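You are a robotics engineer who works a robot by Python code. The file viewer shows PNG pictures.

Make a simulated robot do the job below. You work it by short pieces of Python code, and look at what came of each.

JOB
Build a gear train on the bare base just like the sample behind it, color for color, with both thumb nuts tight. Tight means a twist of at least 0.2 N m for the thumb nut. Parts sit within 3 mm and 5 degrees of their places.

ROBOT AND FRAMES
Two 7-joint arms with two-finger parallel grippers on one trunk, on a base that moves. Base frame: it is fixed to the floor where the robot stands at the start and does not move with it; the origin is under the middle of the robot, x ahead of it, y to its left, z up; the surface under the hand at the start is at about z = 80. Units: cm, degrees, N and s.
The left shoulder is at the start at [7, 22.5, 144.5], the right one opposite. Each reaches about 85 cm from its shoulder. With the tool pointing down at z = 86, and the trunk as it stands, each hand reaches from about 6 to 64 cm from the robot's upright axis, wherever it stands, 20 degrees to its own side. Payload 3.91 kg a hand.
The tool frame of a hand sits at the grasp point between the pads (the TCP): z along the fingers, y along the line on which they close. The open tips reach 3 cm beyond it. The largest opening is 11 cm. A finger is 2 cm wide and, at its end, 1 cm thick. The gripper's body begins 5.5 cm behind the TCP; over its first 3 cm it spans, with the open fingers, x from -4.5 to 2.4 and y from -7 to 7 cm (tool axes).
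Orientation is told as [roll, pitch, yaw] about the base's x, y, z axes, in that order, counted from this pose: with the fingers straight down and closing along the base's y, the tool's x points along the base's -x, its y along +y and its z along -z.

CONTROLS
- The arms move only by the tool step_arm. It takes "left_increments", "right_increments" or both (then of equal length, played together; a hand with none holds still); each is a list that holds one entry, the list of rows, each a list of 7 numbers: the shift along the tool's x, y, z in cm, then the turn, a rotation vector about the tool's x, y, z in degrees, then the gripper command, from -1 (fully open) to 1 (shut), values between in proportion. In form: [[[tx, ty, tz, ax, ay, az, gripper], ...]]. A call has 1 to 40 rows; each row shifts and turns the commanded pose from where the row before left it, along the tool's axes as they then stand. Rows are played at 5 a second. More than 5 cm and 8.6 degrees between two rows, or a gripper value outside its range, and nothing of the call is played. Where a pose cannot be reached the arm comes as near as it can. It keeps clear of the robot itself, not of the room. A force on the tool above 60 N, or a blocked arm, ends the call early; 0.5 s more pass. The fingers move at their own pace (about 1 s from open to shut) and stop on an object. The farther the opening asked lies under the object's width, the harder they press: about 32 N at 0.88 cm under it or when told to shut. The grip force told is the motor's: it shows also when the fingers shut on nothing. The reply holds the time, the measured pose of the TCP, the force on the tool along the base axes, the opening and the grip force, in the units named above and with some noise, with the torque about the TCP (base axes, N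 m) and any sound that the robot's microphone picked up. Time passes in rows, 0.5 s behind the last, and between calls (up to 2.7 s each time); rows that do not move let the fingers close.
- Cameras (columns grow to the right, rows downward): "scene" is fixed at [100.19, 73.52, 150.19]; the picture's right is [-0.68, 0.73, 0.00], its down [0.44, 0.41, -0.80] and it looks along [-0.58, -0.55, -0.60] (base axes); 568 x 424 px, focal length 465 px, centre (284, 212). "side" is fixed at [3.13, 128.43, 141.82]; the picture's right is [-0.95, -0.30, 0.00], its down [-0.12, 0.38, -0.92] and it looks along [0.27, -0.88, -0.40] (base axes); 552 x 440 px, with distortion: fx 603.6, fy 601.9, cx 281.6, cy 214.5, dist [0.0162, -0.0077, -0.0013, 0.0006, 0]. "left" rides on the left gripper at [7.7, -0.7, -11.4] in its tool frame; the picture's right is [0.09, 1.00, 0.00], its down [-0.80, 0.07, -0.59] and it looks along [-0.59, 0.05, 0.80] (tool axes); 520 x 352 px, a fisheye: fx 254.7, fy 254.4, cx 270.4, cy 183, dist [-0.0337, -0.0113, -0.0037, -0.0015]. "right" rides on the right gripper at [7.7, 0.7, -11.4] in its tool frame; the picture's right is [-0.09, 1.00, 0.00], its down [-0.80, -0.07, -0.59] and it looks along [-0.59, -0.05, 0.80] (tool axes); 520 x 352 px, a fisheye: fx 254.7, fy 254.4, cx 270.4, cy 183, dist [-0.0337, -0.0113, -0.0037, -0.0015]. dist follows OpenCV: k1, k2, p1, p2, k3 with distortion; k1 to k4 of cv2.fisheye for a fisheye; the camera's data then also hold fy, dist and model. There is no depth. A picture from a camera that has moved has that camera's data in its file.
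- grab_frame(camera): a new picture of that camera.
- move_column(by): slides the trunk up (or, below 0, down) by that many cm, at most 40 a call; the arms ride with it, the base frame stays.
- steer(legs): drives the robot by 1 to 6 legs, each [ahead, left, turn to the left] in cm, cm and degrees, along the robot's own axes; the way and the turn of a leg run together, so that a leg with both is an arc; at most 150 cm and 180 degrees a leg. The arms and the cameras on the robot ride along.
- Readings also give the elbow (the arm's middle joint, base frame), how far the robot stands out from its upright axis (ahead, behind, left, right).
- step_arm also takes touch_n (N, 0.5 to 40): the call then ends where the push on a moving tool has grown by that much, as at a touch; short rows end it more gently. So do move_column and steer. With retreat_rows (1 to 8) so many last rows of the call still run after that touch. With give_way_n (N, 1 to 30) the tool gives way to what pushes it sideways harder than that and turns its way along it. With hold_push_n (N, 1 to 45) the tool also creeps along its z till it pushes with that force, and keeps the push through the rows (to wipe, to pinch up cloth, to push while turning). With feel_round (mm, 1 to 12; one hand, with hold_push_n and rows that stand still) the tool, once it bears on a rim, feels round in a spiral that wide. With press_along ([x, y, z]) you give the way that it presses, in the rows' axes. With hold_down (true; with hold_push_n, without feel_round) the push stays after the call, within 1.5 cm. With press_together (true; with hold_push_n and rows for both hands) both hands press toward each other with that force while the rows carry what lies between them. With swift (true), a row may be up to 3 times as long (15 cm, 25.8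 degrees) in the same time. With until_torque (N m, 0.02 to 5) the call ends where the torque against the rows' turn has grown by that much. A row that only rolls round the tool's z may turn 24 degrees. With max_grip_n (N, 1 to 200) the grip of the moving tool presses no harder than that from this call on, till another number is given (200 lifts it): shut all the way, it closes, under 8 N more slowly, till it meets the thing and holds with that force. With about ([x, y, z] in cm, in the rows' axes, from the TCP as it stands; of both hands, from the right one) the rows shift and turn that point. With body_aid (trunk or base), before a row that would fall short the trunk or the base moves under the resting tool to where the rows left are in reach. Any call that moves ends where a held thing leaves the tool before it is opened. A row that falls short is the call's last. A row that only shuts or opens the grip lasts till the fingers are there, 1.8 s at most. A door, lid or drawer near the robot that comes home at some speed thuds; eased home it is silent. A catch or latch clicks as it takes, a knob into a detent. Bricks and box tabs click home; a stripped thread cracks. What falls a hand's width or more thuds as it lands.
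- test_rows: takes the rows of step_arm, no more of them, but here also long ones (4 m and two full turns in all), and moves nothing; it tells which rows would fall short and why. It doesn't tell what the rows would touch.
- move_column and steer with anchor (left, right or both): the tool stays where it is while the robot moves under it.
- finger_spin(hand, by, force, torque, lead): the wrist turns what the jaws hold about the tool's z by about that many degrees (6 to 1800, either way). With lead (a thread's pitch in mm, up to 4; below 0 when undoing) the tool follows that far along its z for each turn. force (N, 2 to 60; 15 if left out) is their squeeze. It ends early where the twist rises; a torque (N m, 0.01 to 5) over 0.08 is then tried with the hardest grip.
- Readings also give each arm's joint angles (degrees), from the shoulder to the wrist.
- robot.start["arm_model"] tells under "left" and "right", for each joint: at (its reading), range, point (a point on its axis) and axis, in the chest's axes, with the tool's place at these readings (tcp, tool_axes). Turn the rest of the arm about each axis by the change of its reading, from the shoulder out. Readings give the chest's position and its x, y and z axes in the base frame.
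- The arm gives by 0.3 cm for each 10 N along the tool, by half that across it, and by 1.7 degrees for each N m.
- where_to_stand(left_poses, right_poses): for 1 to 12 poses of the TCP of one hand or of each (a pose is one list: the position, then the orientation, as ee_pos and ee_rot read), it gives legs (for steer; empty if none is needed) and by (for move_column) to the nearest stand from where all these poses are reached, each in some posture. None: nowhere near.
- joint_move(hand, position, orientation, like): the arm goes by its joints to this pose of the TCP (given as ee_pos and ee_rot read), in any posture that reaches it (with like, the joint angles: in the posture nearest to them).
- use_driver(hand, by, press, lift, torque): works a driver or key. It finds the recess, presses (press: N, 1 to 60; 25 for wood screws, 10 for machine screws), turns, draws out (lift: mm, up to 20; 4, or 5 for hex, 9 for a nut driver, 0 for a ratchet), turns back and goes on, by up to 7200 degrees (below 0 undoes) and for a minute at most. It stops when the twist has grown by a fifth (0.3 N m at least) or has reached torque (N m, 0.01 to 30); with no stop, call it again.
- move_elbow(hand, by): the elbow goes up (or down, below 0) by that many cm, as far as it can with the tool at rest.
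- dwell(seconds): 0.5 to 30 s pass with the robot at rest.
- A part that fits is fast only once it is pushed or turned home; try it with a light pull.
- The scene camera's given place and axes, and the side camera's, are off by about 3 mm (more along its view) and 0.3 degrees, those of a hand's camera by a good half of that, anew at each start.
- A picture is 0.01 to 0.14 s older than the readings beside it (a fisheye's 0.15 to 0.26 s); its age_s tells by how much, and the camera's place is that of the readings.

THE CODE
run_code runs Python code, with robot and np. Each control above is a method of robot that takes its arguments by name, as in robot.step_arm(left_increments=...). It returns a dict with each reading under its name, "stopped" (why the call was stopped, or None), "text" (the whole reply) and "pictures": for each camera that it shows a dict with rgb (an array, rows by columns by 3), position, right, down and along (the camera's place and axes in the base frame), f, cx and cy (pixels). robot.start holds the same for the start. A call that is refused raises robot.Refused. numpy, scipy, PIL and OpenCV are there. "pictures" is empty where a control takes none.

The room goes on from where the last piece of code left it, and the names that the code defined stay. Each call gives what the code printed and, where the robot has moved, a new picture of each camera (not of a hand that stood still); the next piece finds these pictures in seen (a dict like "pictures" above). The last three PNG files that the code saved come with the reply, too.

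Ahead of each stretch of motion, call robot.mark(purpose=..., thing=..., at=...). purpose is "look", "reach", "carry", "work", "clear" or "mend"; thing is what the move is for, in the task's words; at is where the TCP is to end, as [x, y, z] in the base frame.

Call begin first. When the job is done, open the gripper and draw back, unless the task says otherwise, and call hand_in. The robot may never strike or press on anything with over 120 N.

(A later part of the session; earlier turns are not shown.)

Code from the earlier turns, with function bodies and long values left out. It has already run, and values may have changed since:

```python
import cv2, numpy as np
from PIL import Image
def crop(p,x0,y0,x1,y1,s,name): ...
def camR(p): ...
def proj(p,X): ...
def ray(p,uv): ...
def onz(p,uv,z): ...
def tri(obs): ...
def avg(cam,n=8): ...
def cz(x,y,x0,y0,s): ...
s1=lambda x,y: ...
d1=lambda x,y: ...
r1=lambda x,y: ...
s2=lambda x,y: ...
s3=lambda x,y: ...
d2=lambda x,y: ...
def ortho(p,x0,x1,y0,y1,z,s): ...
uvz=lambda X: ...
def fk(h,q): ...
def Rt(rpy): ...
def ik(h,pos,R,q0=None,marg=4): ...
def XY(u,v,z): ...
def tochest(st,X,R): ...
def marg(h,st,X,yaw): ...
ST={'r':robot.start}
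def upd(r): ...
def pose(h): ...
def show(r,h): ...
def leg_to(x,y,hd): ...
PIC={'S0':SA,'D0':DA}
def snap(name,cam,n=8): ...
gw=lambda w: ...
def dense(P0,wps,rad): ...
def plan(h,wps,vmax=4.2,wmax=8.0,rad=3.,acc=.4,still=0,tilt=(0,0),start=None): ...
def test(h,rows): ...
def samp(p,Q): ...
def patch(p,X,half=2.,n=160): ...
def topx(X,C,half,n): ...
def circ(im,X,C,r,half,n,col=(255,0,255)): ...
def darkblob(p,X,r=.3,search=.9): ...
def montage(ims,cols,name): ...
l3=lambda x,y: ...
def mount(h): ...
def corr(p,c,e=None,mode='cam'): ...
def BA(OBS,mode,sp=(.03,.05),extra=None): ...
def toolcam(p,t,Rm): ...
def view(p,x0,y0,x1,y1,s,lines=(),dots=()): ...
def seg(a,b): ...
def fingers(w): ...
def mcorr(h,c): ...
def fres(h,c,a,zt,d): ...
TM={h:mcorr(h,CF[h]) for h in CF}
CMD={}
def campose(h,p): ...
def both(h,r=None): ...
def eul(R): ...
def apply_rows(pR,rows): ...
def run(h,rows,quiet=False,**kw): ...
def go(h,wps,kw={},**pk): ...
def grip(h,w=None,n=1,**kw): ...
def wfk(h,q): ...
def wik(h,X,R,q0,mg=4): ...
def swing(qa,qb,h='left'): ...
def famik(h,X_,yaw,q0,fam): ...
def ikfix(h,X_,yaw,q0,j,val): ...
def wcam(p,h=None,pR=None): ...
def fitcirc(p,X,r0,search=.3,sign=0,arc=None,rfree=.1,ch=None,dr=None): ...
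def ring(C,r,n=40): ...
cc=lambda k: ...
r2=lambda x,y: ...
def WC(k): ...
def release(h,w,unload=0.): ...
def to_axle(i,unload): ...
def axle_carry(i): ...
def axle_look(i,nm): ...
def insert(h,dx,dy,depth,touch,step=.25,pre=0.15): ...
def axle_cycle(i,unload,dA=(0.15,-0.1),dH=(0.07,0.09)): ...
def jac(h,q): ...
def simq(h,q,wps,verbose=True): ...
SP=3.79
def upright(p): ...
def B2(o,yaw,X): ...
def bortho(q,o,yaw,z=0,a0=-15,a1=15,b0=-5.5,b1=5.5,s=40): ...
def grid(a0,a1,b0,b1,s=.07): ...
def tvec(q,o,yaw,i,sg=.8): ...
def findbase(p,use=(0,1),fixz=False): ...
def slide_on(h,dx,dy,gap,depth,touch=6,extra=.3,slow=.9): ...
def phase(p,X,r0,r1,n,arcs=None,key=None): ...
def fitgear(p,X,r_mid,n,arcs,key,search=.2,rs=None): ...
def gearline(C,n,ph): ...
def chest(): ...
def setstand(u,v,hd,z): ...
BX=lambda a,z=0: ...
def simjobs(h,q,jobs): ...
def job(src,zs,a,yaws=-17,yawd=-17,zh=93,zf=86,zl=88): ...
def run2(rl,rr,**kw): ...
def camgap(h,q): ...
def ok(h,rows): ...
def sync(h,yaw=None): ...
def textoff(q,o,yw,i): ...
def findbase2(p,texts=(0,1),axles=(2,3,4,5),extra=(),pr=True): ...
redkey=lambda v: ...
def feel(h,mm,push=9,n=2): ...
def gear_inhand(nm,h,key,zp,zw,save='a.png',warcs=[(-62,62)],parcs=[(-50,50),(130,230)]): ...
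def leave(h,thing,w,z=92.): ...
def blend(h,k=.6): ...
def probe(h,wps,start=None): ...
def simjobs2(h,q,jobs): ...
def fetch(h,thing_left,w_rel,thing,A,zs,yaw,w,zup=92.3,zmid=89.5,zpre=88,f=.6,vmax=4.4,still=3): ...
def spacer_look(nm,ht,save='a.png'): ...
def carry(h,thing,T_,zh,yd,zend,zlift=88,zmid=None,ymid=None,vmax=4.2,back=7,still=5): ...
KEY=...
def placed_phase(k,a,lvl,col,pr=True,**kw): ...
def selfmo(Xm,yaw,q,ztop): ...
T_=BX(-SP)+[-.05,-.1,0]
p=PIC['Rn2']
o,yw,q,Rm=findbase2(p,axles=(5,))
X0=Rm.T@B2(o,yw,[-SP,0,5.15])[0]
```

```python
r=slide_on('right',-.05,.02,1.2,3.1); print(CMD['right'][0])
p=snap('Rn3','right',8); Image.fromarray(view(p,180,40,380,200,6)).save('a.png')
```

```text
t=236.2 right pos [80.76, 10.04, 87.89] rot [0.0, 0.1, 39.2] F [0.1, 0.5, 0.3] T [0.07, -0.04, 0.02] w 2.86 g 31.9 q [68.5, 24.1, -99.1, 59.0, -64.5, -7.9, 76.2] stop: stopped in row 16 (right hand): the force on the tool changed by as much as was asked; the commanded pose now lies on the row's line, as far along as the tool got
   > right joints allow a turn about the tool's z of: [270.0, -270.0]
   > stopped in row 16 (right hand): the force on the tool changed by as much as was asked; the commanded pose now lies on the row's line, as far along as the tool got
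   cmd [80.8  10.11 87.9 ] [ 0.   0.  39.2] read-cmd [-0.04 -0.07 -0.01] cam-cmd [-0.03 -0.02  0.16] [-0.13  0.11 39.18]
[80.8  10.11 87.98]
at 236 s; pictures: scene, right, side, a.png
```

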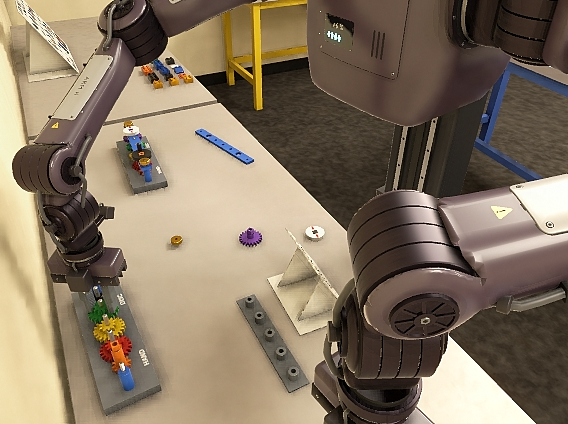

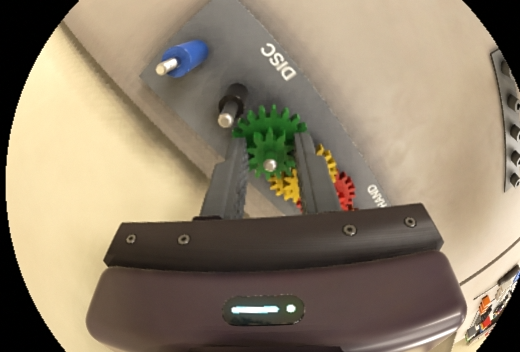

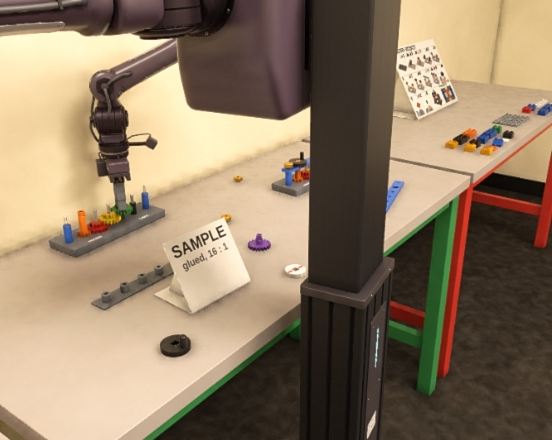

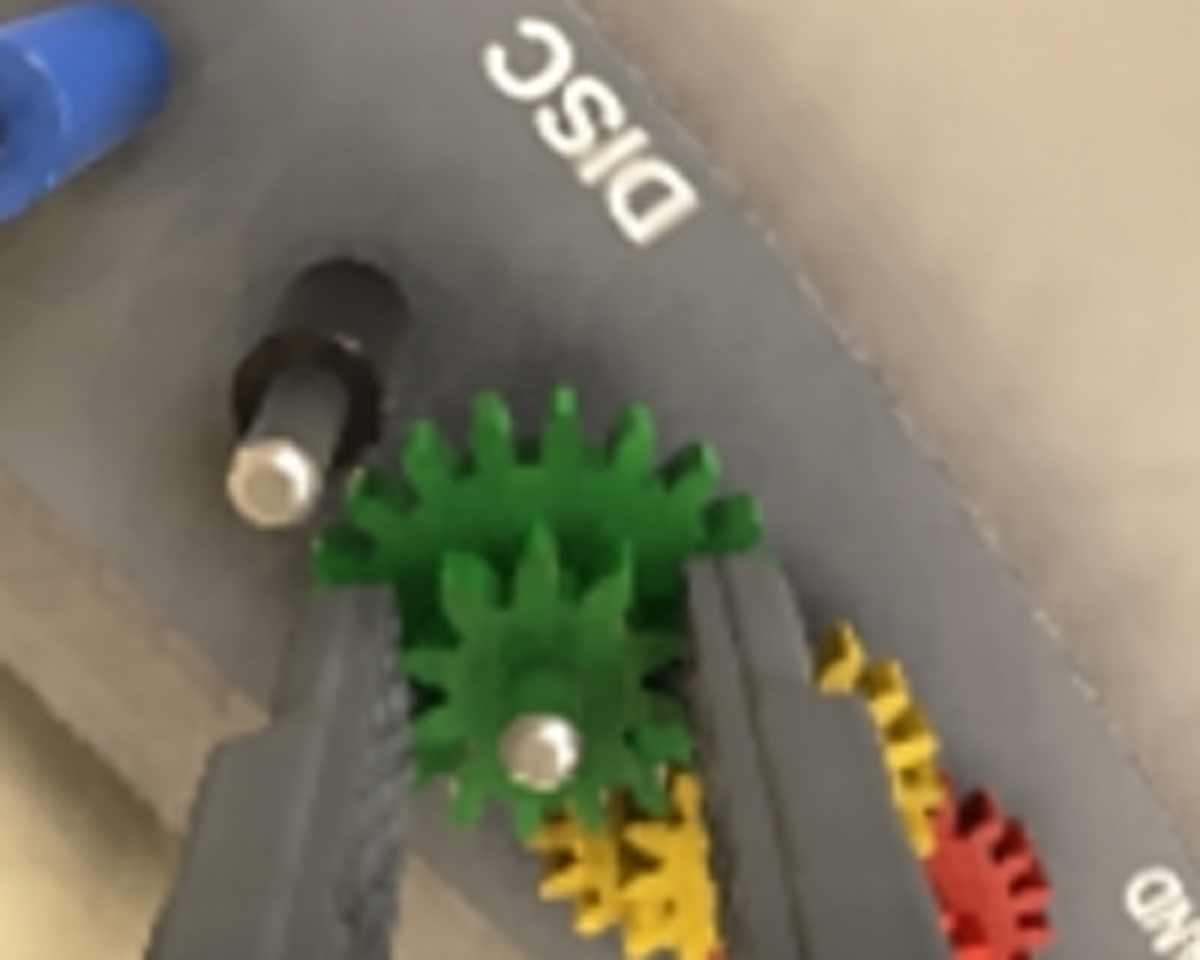

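```python
blend('right',.6)
r=fetch('right','green gear',3.5,'purple gear',[45.0,10.98],84.1,12.7,3.4,zup=93,zmid=91.5,zpre=89.5)
def purple_look(nm,save='a.png'):
    p=snap(nm,'right',10); qt=toolcam(p,*TM['right'])
    Cc,rr_,sc_=fitcirc(qt,[0,0,1.05],.4,search=.4,sign=1,rfree=.03)
    Cg,ph,s_=fitgear(qt,np.r_[Cc[:2],3.5],2.5,20,[(-62,62)],KEY['purple'],search=.1)
    print('bore',Cc,round(rr_,3),'wheel',Cg,round(ph,1),round(s_,2))
    Image.fromarray(view(qt,205,80,335,190,8,[gearline(Cg,20,ph),ring(Cc,rr_)])).save(save)
purple_look('Ru1')
```

```text
t=240.4 right pos [44.9, 10.8, 84.2] rot [-0.2, 0.1, 12.9] F [0.2, -0.4, 0.2] T [-0.04, 0.0, -0.02] w 3.48 g 0.1 q [42.0, 64.2, -108.0, 119.6, -36.7, -44.5, 103.9] stop: None
   > right joints allow a turn about the tool's z of: [70.0, -290.0]
   cmd [45.   10.98 84.1 ] [ 0.   0.  12.7] read-cmd [-0.1  -0.18  0.1 ] cam-cmd [ 0.   -0.06  0.01] [-0.2   0.   12.81]
bore [0.02 0.14 1.05] 0.401 wheel [0.02 0.13 3.5 ] 9.4 0.88
at 240 s; pictures: scene, right, side, a.png
```

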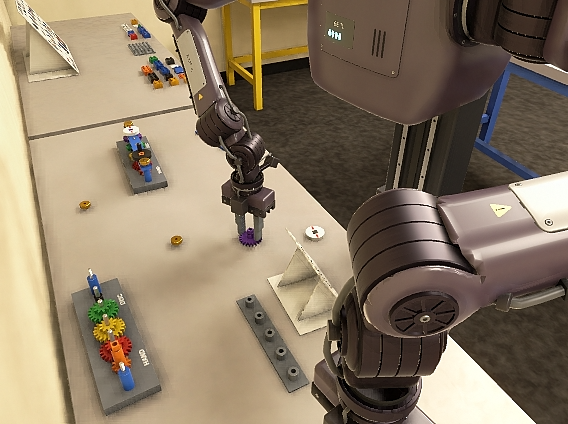

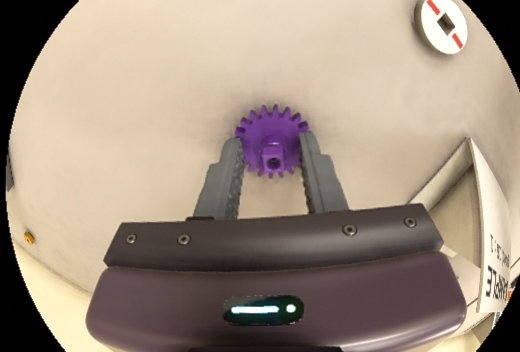

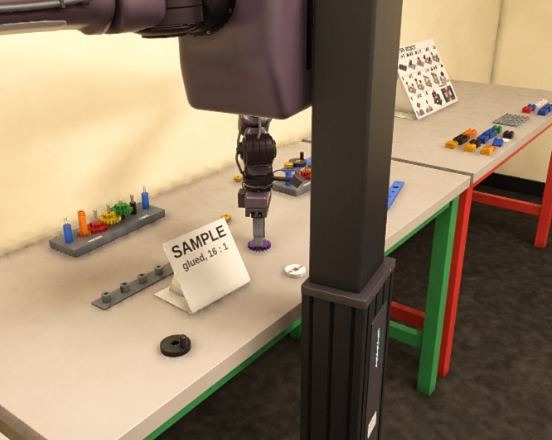

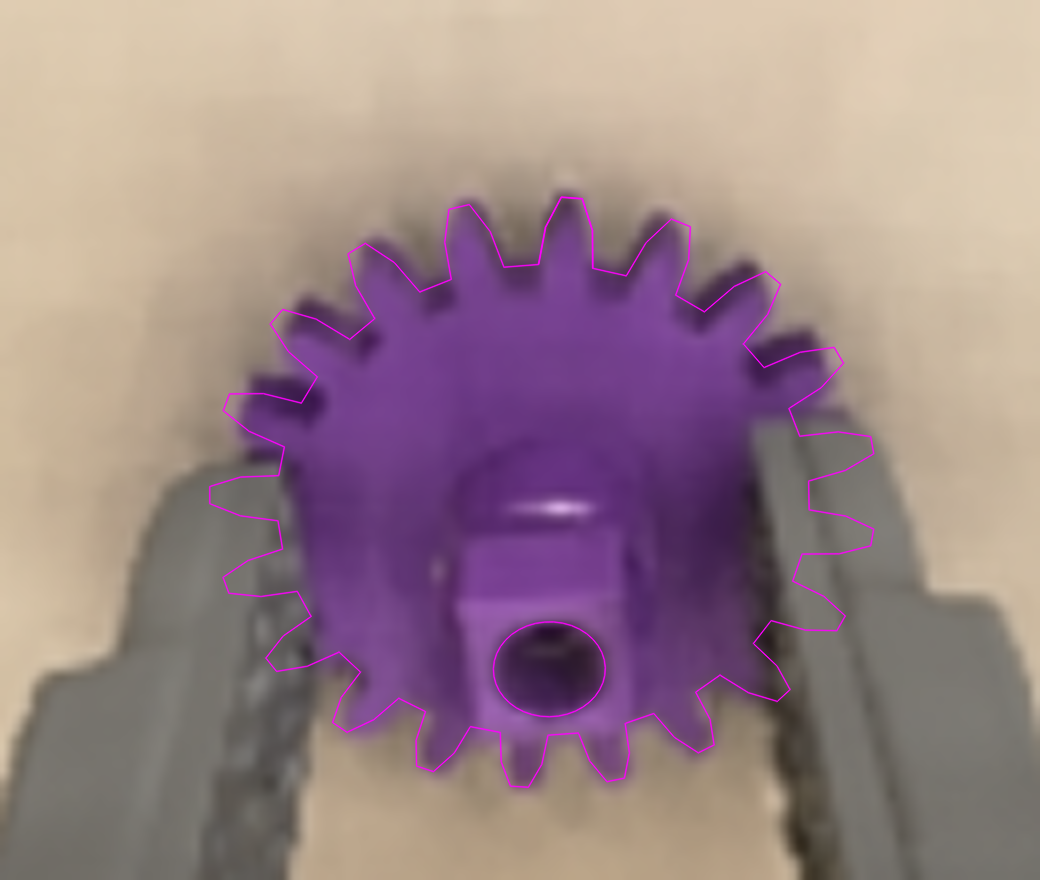

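```python
r=run('right',[[0,.14,0,0,0,0,gw(2.6)],[0,0,0,0,0,0,1.]]); blend('right',.4)
T_=BX(-2*SP)+[0.05,0,0]
r=carry('right','purple gear',T_,92.9,-17.8,89.1,zlift=88.5,zmid=93.8)
purple_look('Ru2')
p=PIC['Ru2']; o,yw,q,Rm=findbase2(p,axles=(2,3)); X0=Rm.T@B2(o,yw,[-2*SP,0,5.15])[0]; print('axle top in tool',X0,'tool yaw',eul(Rm),'base yaw',yw)
Image.fromarray(view(q,170,20,470,220,4,[ring(B2(o,yw,[a*SP,0,5.05])[0],.4) for a in range(-2,2)]+[ring(B2(o,yw,[-11.8,0,4.05])[0],.9),gearline(B2(o,yw,[-SP,0,2.8])[0],20,yw+2+9)])).save('b.png')
```

```text
t=241.3 right pos [44.93, 10.85, 84.14] rot [-0.2, 0.2, 12.9] F [0.3, 0.6, -0.1] T [-0.03, 0.01, -0.03] w 1.58 g 32.1 q [41.9, 63.9, -107.9, 119.5, -37.0, -44.7, 104.2] stop: None
   > right joints allow a turn about the tool's z of: [70.0, -290.0]
   cmd [44.97 11.12 84.1 ] [ 0.   0.  12.7] read-cmd [-0.04 -0.27  0.04] cam-cmd [-0.02 -0.11  0.15] [-0.25 -0.05 12.81]
t=245.0 right pos [79.7, 6.68, 93.03] rot [-0.3, -0.1, -17.4] F [-0.9, 0.4, -0.6] T [0.01, -0.03, 0.01] w 1.57 g 32.1 q [68.3, 33.4, -88.9, 68.5, -72.7, -13.1, 131.2] stop: None
   > right joints allow a turn about the tool's z of: [50.0, -330.0]
   cmd [79.77  6.54 92.9 ] [  0.    0.  -17.8] read-cmd [-0.07  0.14  0.13] cam-cmd [-0.11  0.14  0.05] [ -0.25  -0.26 -17.46]
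bore [ 0.07 -0.04  1.05] 0.394 wheel [ 0.11 -0.05  3.5 ] 9.4 0.8
   base world [81.8  13.88 82.15] yaw 73.05 [('text0', [-0.5, 0.4]), ('text1', [-0.0, -0.0]), ('ax2', [0.5, -1.1]), ('ax3', [1.0, -0.5])]
axle top in tool [ 0.09 -0.05  5.69] tool yaw [ -0.28  -0.18 -17.43] base yaw 73.04571884410124
at 245 s; pictures: scene, right, side, a.png, b.png
```

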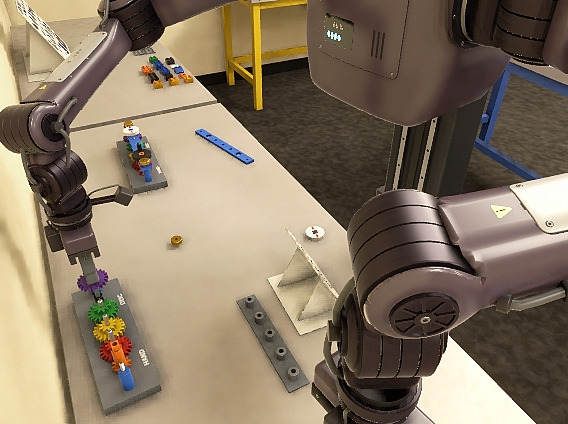

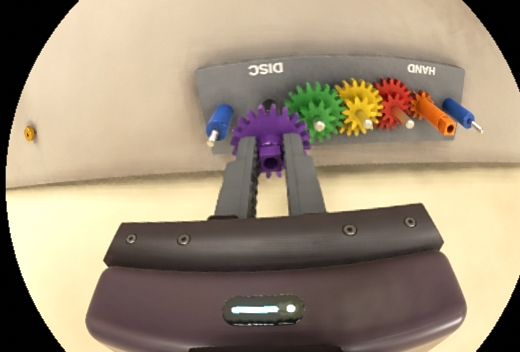

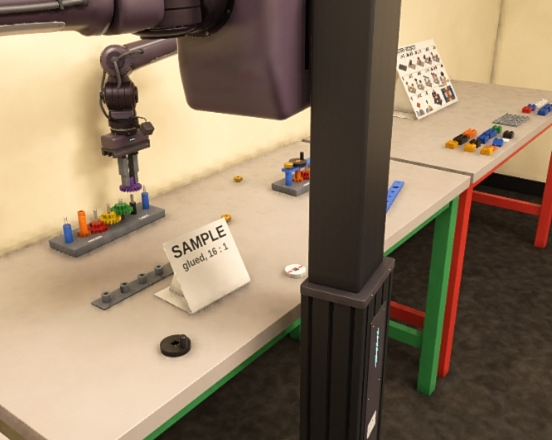

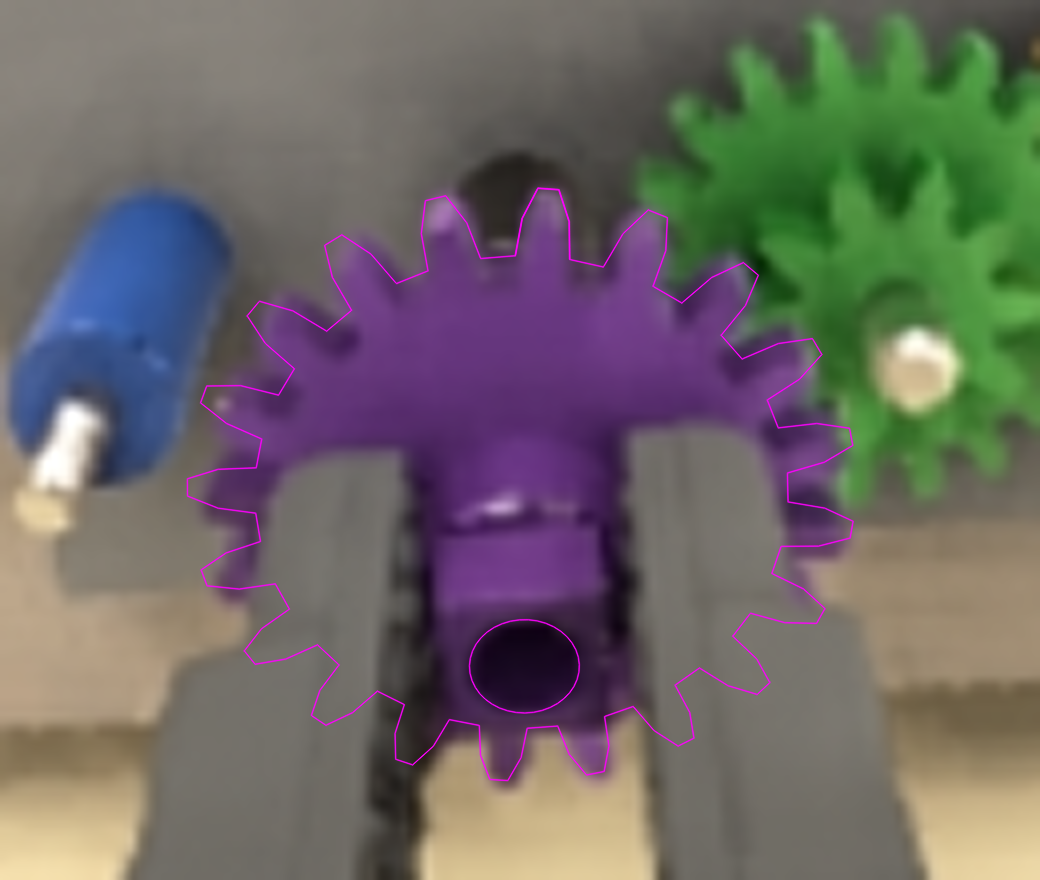

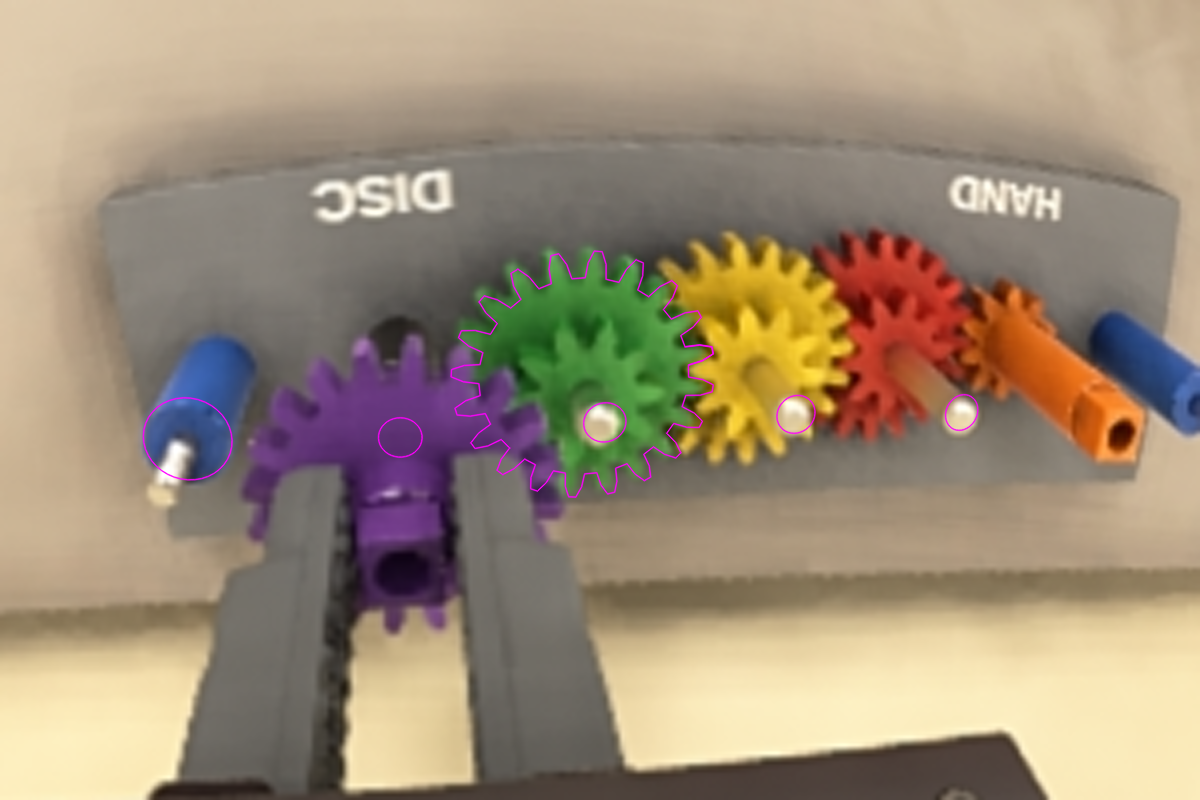

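```python
placed_phase('Ru2',-SP,2,'green',axles=(2,3,4)); placed_phase('Ru2',0,1,'yellow',axles=(2,3,4)); placed_phase('Ru2',SP,0,'red',axles=(2,3,4))
o,yw,q,Rm=findbase2(p,axles=(2,3,4),extra=[('pil',[-11.8,0,4.05],.9,dict(rfree=.02,arc=[(200,340)]))]); print(Rm.T@B2(o,yw,[-2*SP,0,5.15])[0])
X0=B2(o,yw,[-SP,0,2.8])[0]; Cg,ph,s_=fitgear(q,X0,2.5,20,[(yw+20,yw+150)],lambda v:v[...,1]-v[...,0],search=.05); print(Cg-X0,(ph-yw)%18,s_)
Image.fromarray(view(q,275,70,365,150,12,[gearline(Cg,20,ph),gearline(np.r_[Cg[:2],Cg[2]+1.1],10,ph+9-18),ring(B2(o,yw,[-SP,0,5.05])[0],.4)])).save('a.png')
```

```text
Ru2 green wheel 10.6 0.62 pinion 35.8 0.51
Ru2 yellow wheel 4.9 0.86 pinion 31.1 0.59
Ru2 red wheel 0.3 0.82 pinion 9.8 0.45
   base world [81.8  13.87 82.18] yaw 73.08 [('text0', [-0.5, 0.5]), ('text1', [-0.1, 0.2]), ('ax2', [0.5, -0.9]), ('ax3', [1.0, -0.2]), ('ax4', [1.6, -0.2]), ('pil', [-0.1, -1.1])]
[ 0.07 -0.06  5.66]
[-0.18 -0.16  0.  ] 8.486041319544249 0.8601070587252932
at 245 s; pictures: a.png
```

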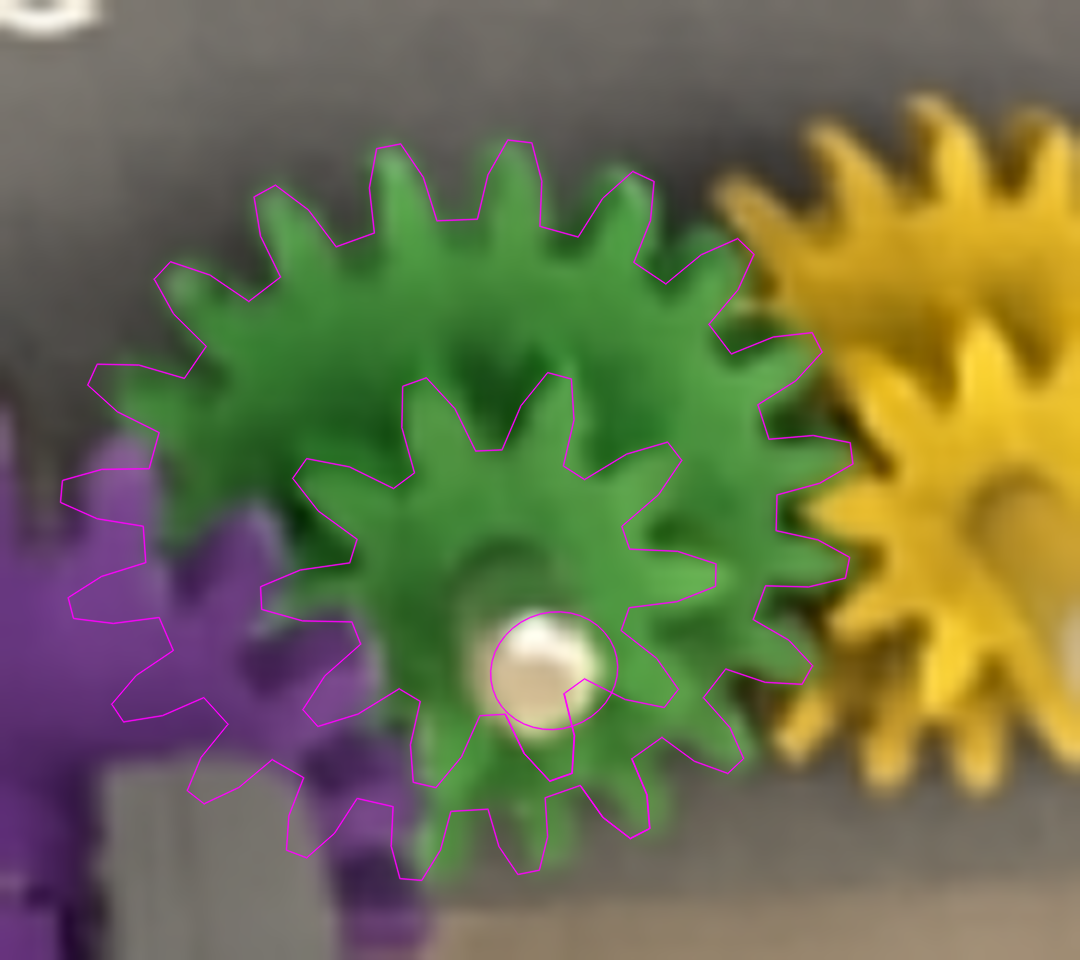

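```python
r=slide_on('right',-.04,-.04,1.55,2.15); print(CMD['right'][0])
p=snap('Ru3','right',8); Image.fromarray(view(p,180,60,420,200,5)).save('a.png')
# bridge from earlier pictures
bf=lambda k:wcam(PIC[k],pR=((PIC[k]['tcp']+campose('right',PIC[k])[0])/2,PIC[k]['Rtool']))
ims=[]
for k,q in(('Rg1',bf('Rg1')),('S0',cc('S0')),('D0',cc('D0'))): ims.append(bortho(q,[20.55,-27.2,80.8],85.5,0,-15,15,-3,3,40))
Image.fromarray(np.vstack(ims)).save('b.png')
```

```text
t=248.9 right pos [79.86, 6.56, 89.09] rot [-0.3, -0.1, -17.4] F [-0.5, -0.2, 0.4] T [0.0, 0.01, 0.01] w 1.57 g 32.3 q [65.1, 30.6, -90.0, 62.5, -68.2, -13.3, 127.6] stop: stopped in row 15 (right hand): the force on the tool changed by as much as was asked; the commanded pose now lies on the row's line, as far along as the tool got
   > right joints allow a turn about the tool's z of: [50.0, -330.0]
   > stopped in row 15 (right hand): the force on the tool changed by as much as was asked; the commanded pose now lies on the row's line, as far along as the tool got
   cmd [79.79  6.49 88.9 ] [  0.    0.  -17.8] read-cmd [0.07 0.07 0.19] cam-cmd [0.02 0.11 0.3 ] [ -0.12  -0.31 -17.52]
[79.79  6.49 89.14]
at 249 s; pictures: scene, right, side, a.png, b.png
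```

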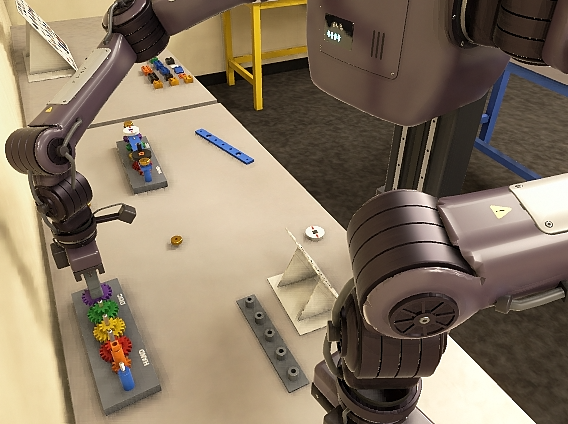

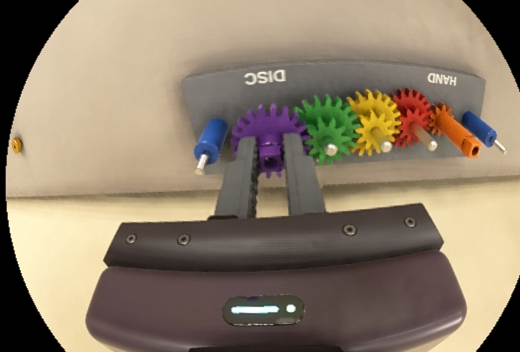

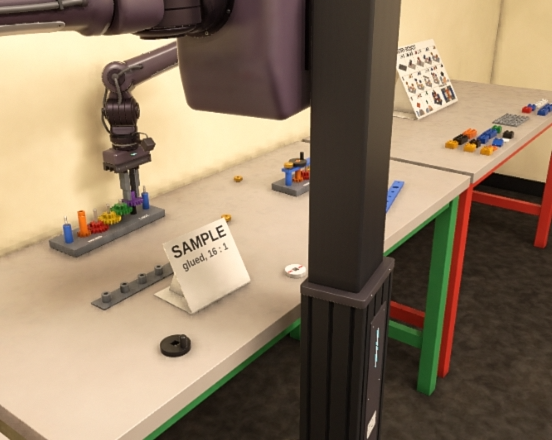

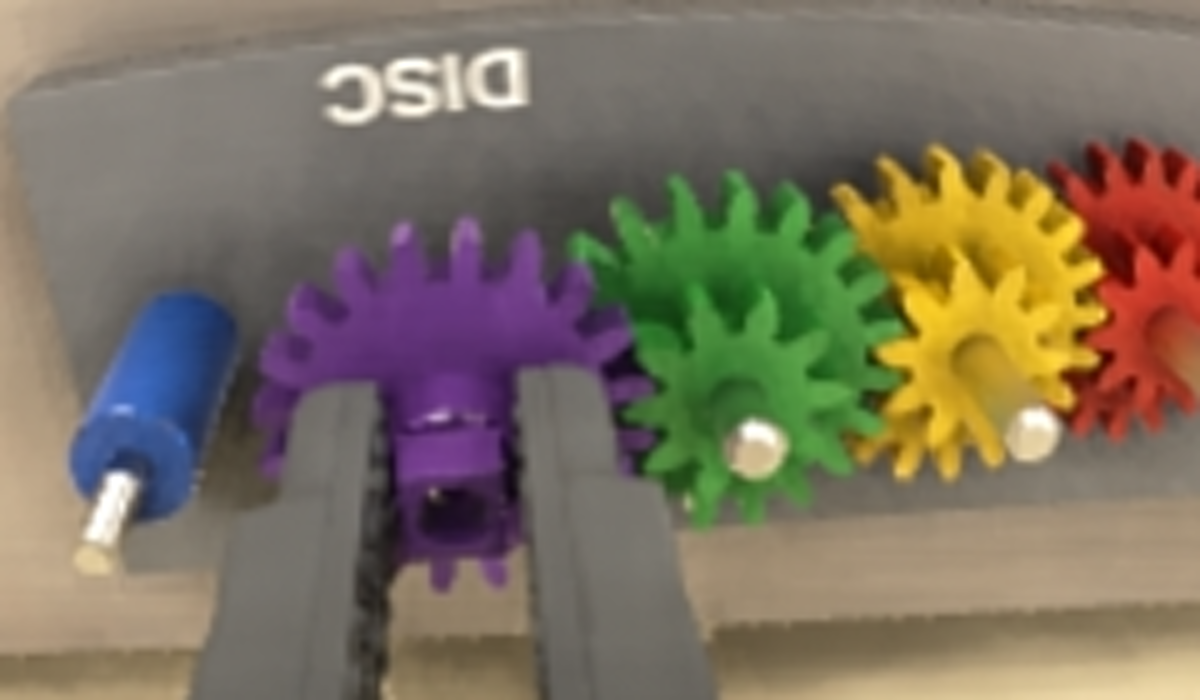

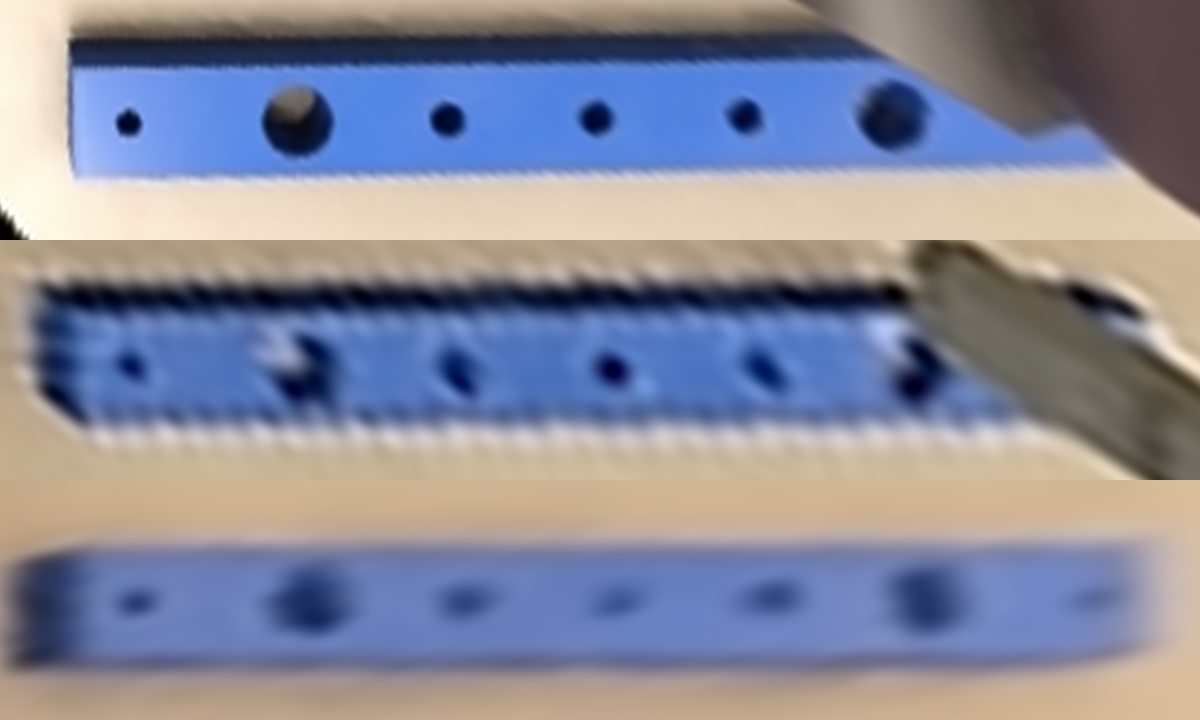

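```python
blend('right',.6); p0=CMD['right'][0]; BR=np.array([20.65,-27.3]); T_=BX(0)
wp=[(*p0[:2],93,-17.5,2.4),(*XY(45,5,93)[:2],93,45,4),(*BR,88,85.8,4.6),(*BR,83.1,85.8),(*BR,92,85.8),(*XY(42,6,95),80),(*T_[:2],93,73.1),(*T_[:2],89,73.1)]
print(probe('right',wp)); q=simq('right',ST['r']['right_joint angles'],wp)
```

```text
OK
   [73.  32.9 93. ] -17.5 [ 68.  32. -88.  66. -73. -13. 130.] err 0.0 elbow z 128.0
   [45.  5. 93.] 45.0 [  54.  102. -103.  120.  -43.  -15.   46.] err 0.0 elbow z 140.0
   [ 28.6 -18.8  88. ] 85.8 [  41.  104. -130.   84.   -1.   16.  -14.] err 0.0 elbow z 141.0
   [ 28.6 -18.8  83.1] 85.8 [  41.   90. -143.   75.   12.   15.   -2.] err 0.0 elbow z 136.0
   [ 28.6 -18.8  92. ] 85.8 [  41.  113. -123.   90.  -10.   17.  -20.] err 0.0 elbow z 144.0
   [42.  6. 95.] 80.0 [ 46. 108. -97. 127. -41. -16.  11.] err 0.0 elbow z 143.0
   [72.6 40.5 93. ] 73.1 [ 68.  21. -86.  59. -75. -16.  43.] err 0.0 elbow z 127.0
   [72.6 40.5 89. ] 73.1 [ 65.  18. -88.  53. -70. -15.  39.] err 0.0 elbow z 125.0
at 249 s; pictures: scene, side
```

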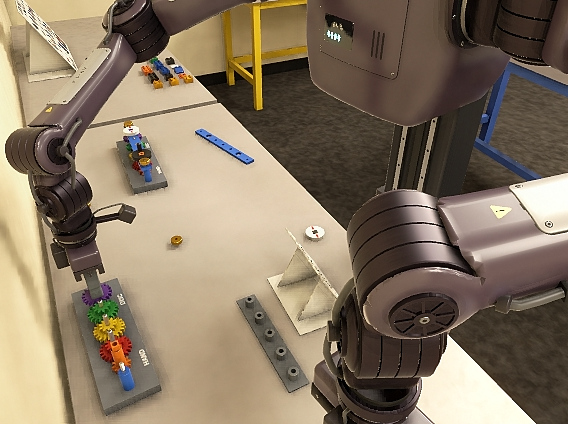

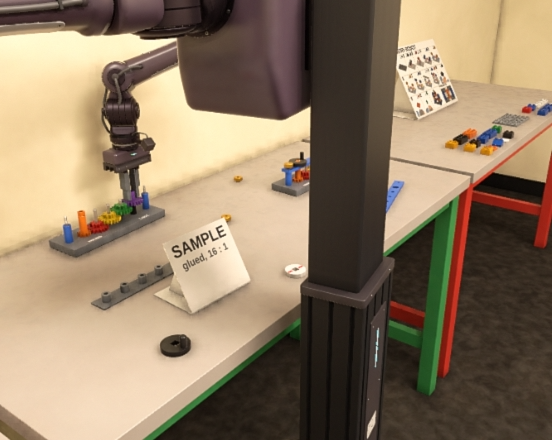

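```python
wp=[(*p0[:2],93.3,-17.5,2.4),(*XY(45,5,93)[:2],93,50,4),(*BR,87.5,85.8,4.6)]
rows=ok('right',plan('right',wp,start=CMD['right'],vmax=4.4,wmax=8.4,acc=.25,rad=[2.5,8]))
leave('right','purple gear',2.4)
robot.mark(purpose='reach',thing='blue bridge',at=[*BR.tolist(),83.05])
r=run('right',plan('right',wp,start=CMD['right'],vmax=4.4,wmax=8.4,acc=.25,rad=[2.5,8],still=4))
p=snap('Rbr1','right',12); q,Rm=upright(p); tc=(p['tcp']+campose('right',p)[0])/2
def bridge_holes(q,o,yaw,items,search=.5):
    out=[]
    for a,rad in items:
        X0=B2(o,yaw,[a,0,0])[0]; uv=proj(q,X0)[0]
        if not(4<uv[1]<205): continue
        Cc,rr_,sc_=fitcirc(q,X0,rad,search=search,rfree=.05); out.append((a,Cc,rr_)); print(a,np.round(Cc,3).tolist(),round(rr_,3),round(sc_,1))
    return out
o=np.r_[BR,80.6]-tc; hs=bridge_holes(q,o,85.8,[(-7.58,.87),(-3.79,.42),(0,.42),(3.79,.42),(7.58,.87)])
Image.fromarray(view(q,200,0,340,215,5,[ring(c,r_) for a,c,r_ in hs])).save('a.png')
```

```text
t=255.2 right pos [20.63, -27.26, 87.5] rot [0.1, 0.1, 85.7] F [-0.8, 0.1, 0.1] T [0.02, 0.01, -0.01] w 4.53 g 0.0 q [39.5, 102.4, -130.6, 83.0, 0.5, 16.4, -13.1] stop: None
   > right joints allow a turn about the tool's z of: [240.0, -170.0]
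   cmd [ 20.65 -27.3   87.5 ] [ 0.   0.  85.8] read-cmd [-0.02  0.04  0.  ] cam-cmd [0.11 0.06 0.03] [ 0.13 -0.07 85.87]
-7.58 [-0.773, -7.362, -6.915] 0.91 10.2
-3.79 [-0.484, -3.536, -6.915] 0.442 10.9
0 [-0.184, 0.283, -6.915] 0.427 11.8
3.79 [0.121, 4.107, -6.915] 0.421 11.6
7.58 [0.4, 7.888, -6.915] 0.885 9.9
at 255 s; pictures: scene, right, side, a.png
```

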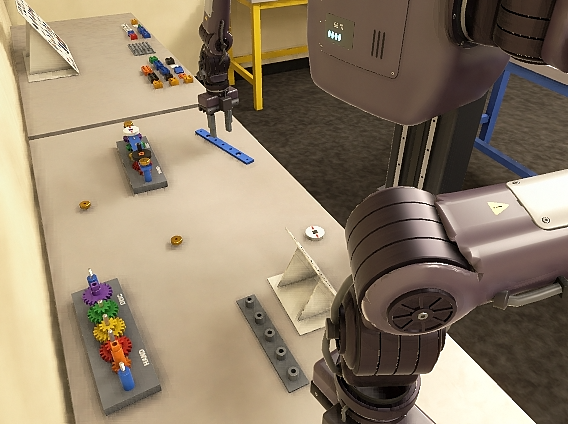

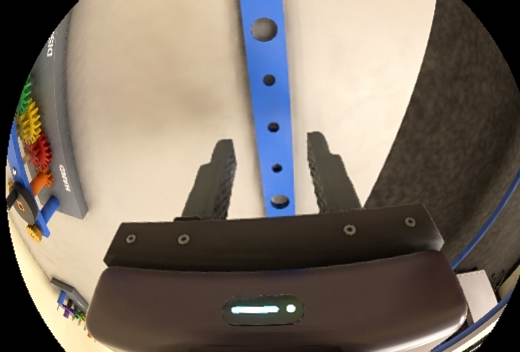

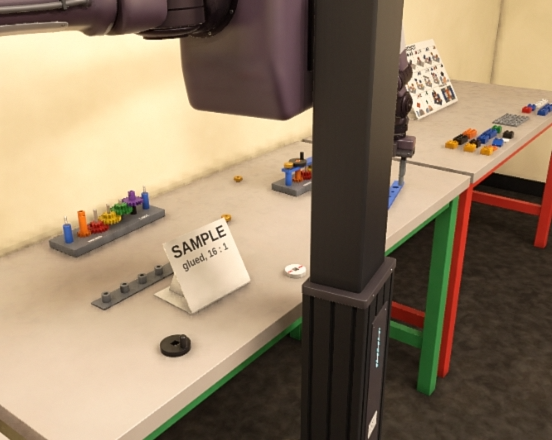

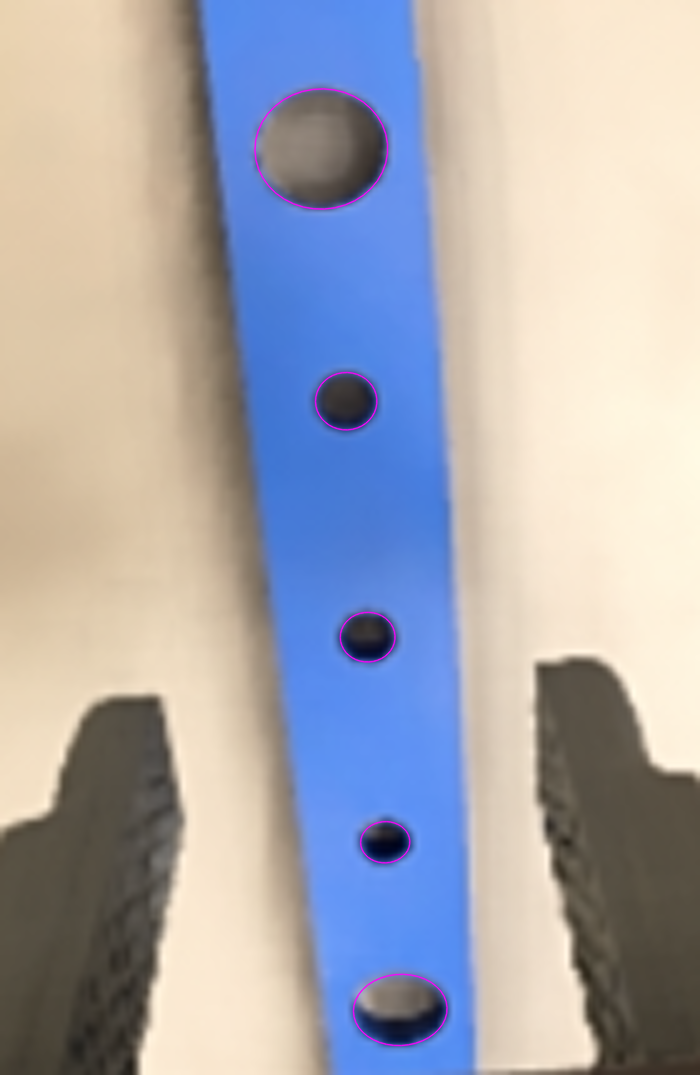

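```python
c0=CMD['right'][0]; A=c0[:2]+[-.19,.21]
r=run('right',ok('right',plan('right',[(*A,85,85.6),(*A,83.12,85.6)],start=CMD['right'],vmax=1.4,acc=.35,rad=1,still=1)))
r=grip('right')
p=snap('Rbr2','right',12); qt=toolcam(p,*TM['right'])
hs=bridge_holes(qt,np.array([0,0,2.35]),0,[(-3.79,.42),(0,.42),(3.79,.42),(7.58,.88)],.3)
Image.fromarray(view(qt,200,0,340,215,5,[ring(c,r_) for a,c,r_ in hs])).save('a.png')
```

```text
t=256.7 right pos [20.57, -27.12, 83.26] rot [0.1, 0.0, 85.7] F [0.5, -0.3, 0.0] T [-0.01, 0.0, -0.03] w 4.53 g 0.0 q [28.8, 90.2, -131.4, 74.7, 13.0, 15.1, -1.8] stop: None
   > right joints allow a turn about the tool's z of: [170.0, -170.0]
   cmd [ 20.46 -27.09  83.12] [ 0.   0.  85.6] read-cmd [ 0.11 -0.03  0.14] cam-cmd [-0.   -0.01  0.12] [ 0.06 -0.07 85.8 ]
t=257.7 right pos [20.53, -27.12, 83.25] rot [0.3, -0.1, 85.7] F [0.5, -0.4, 0.7] T [0.01, -0.04, 0.01] w 2.74 g 31.8 q [28.8, 90.2, -131.4, 74.6, 12.8, 15.2, -1.8] stop: None
   > right joints allow a turn about the tool's z of: [170.0, -170.0]
   cmd [ 20.46 -27.09  83.12] [ 0.   0.  85.6] read-cmd [ 0.07 -0.03  0.13] cam-cmd [-0.13  0.13  0.12] [ 0.28 -0.21 85.77]
-3.79 [-3.754, -0.031, 2.35] 0.42 11.7
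0 [0.01, -0.025, 2.35] 0.429 8.8
3.79 [3.798, -0.015, 2.35] 0.44 10.2
7.58 [7.605, -0.015, 2.35] 0.903 10.3
at 258 s; pictures: scene, right, side, a.png
```

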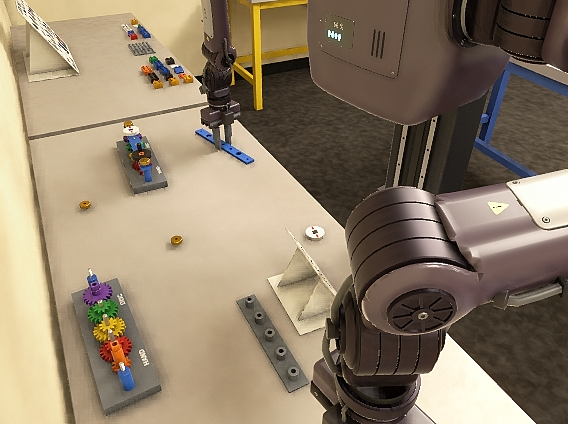

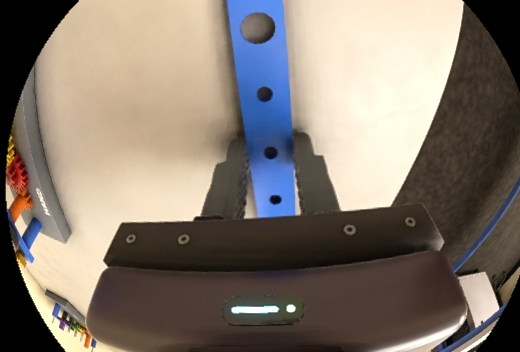

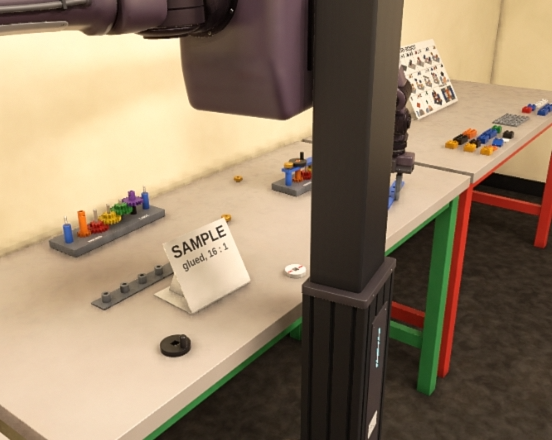

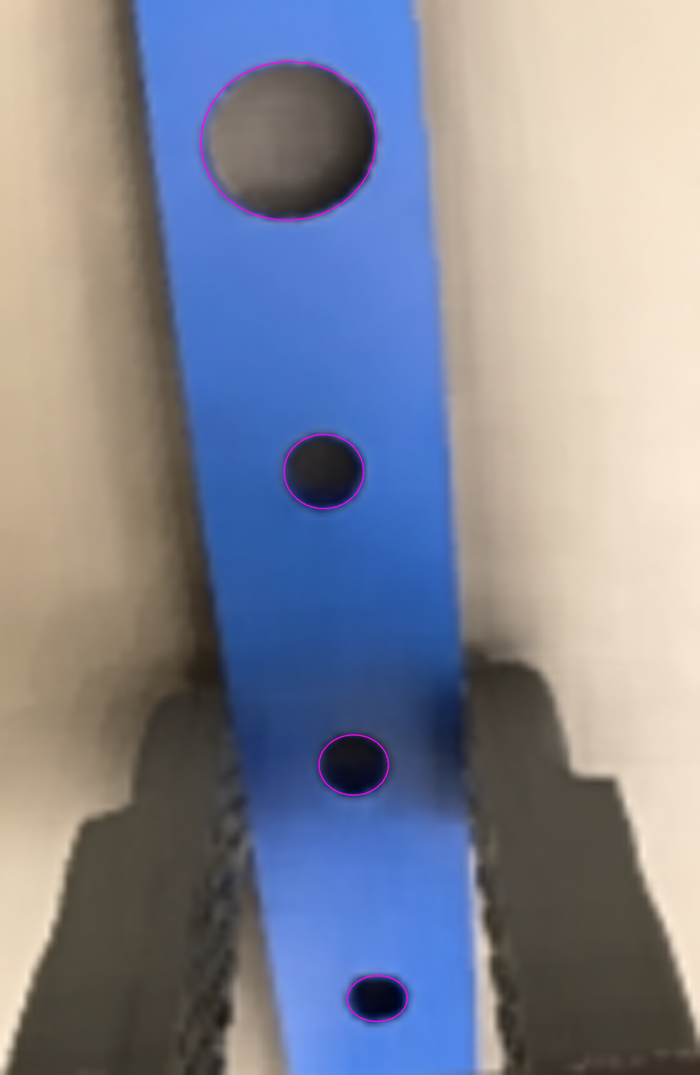

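```python
blend('right',.6); G=CMD['right'][0].copy(); T_=np.array([81.87,13.82,0])
wp=[(*G[:2],91,85.6),(*XY(42,8,95.5),80),(*XY(66,36,95),73.1),(*T_[:2],92.4,73.1)]
rows=ok('right',plan('right',wp,start=CMD['right'],vmax=3.6,acc=.2,rad=[3.5,8,3],still=6)); print(len(rows))
robot.mark(purpose='carry',thing='blue bridge',at=[*T_[:2].tolist(),89.25])
r=run('right',rows)
p=snap('Rbr3','right',14); qt=toolcam(p,*TM['right'])
hs=bridge_holes(qt,np.array([0,0,2.36]),0,[(-3.79,.42),(0,.42),(3.79,.42),(7.58,.88)],.2)
o,yw,q,Rm=findbase2(p,axles=()); print(Rm.T@o,eul(Rm))
Image.fromarray(view(q,170,0,400,215,5,[ring(B2(o,yw,[a*SP,0,5.05])[0],.4) for a in range(-1,2)]+[ring(B2(o,yw,[-2*SP,0,6.05])[0],.41)]+[B2(o,yw,seg([-13.9,b,0],[13.9,b,0])) for b in(-4.5,4.5)])).save('a.png')
```

```text
33
t=265.1 right pos [81.89, 13.91, 92.35] rot [0.2, 0.2, 73.1] F [0.2, 0.2, -1.6] T [0.0, 0.01, -0.02] w 2.74 g 32.2 q [72.2, 21.4, -96.5, 62.2, -70.7, -8.8, 47.9] stop: None
   > right joints allow a turn about the tool's z of: [140.0, -250.0]
   cmd [81.87 13.82 92.4 ] [ 0.   0.  73.1] read-cmd [ 0.02  0.09 -0.05] cam-cmd [-0.14  0.11 -0.16] [ 0.13  0.08 73.02]
-3.79 [-3.777, -0.039, 2.36] 0.428 11.3
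0 [-0.002, -0.025, 2.36] 0.431 9.4
3.79 [3.771, -0.006, 2.36] 0.425 8.8
7.58 [7.609, 0.032, 2.36] 0.864 9.6
   base world [81.92 13.83 81.97] yaw 73.02 [('text1', [-0.0, -0.0])]
[ 0.03 -0.16 10.32] [ 0.17  0.14 73.06]
at 265 s; pictures: scene, right, side, a.png
```

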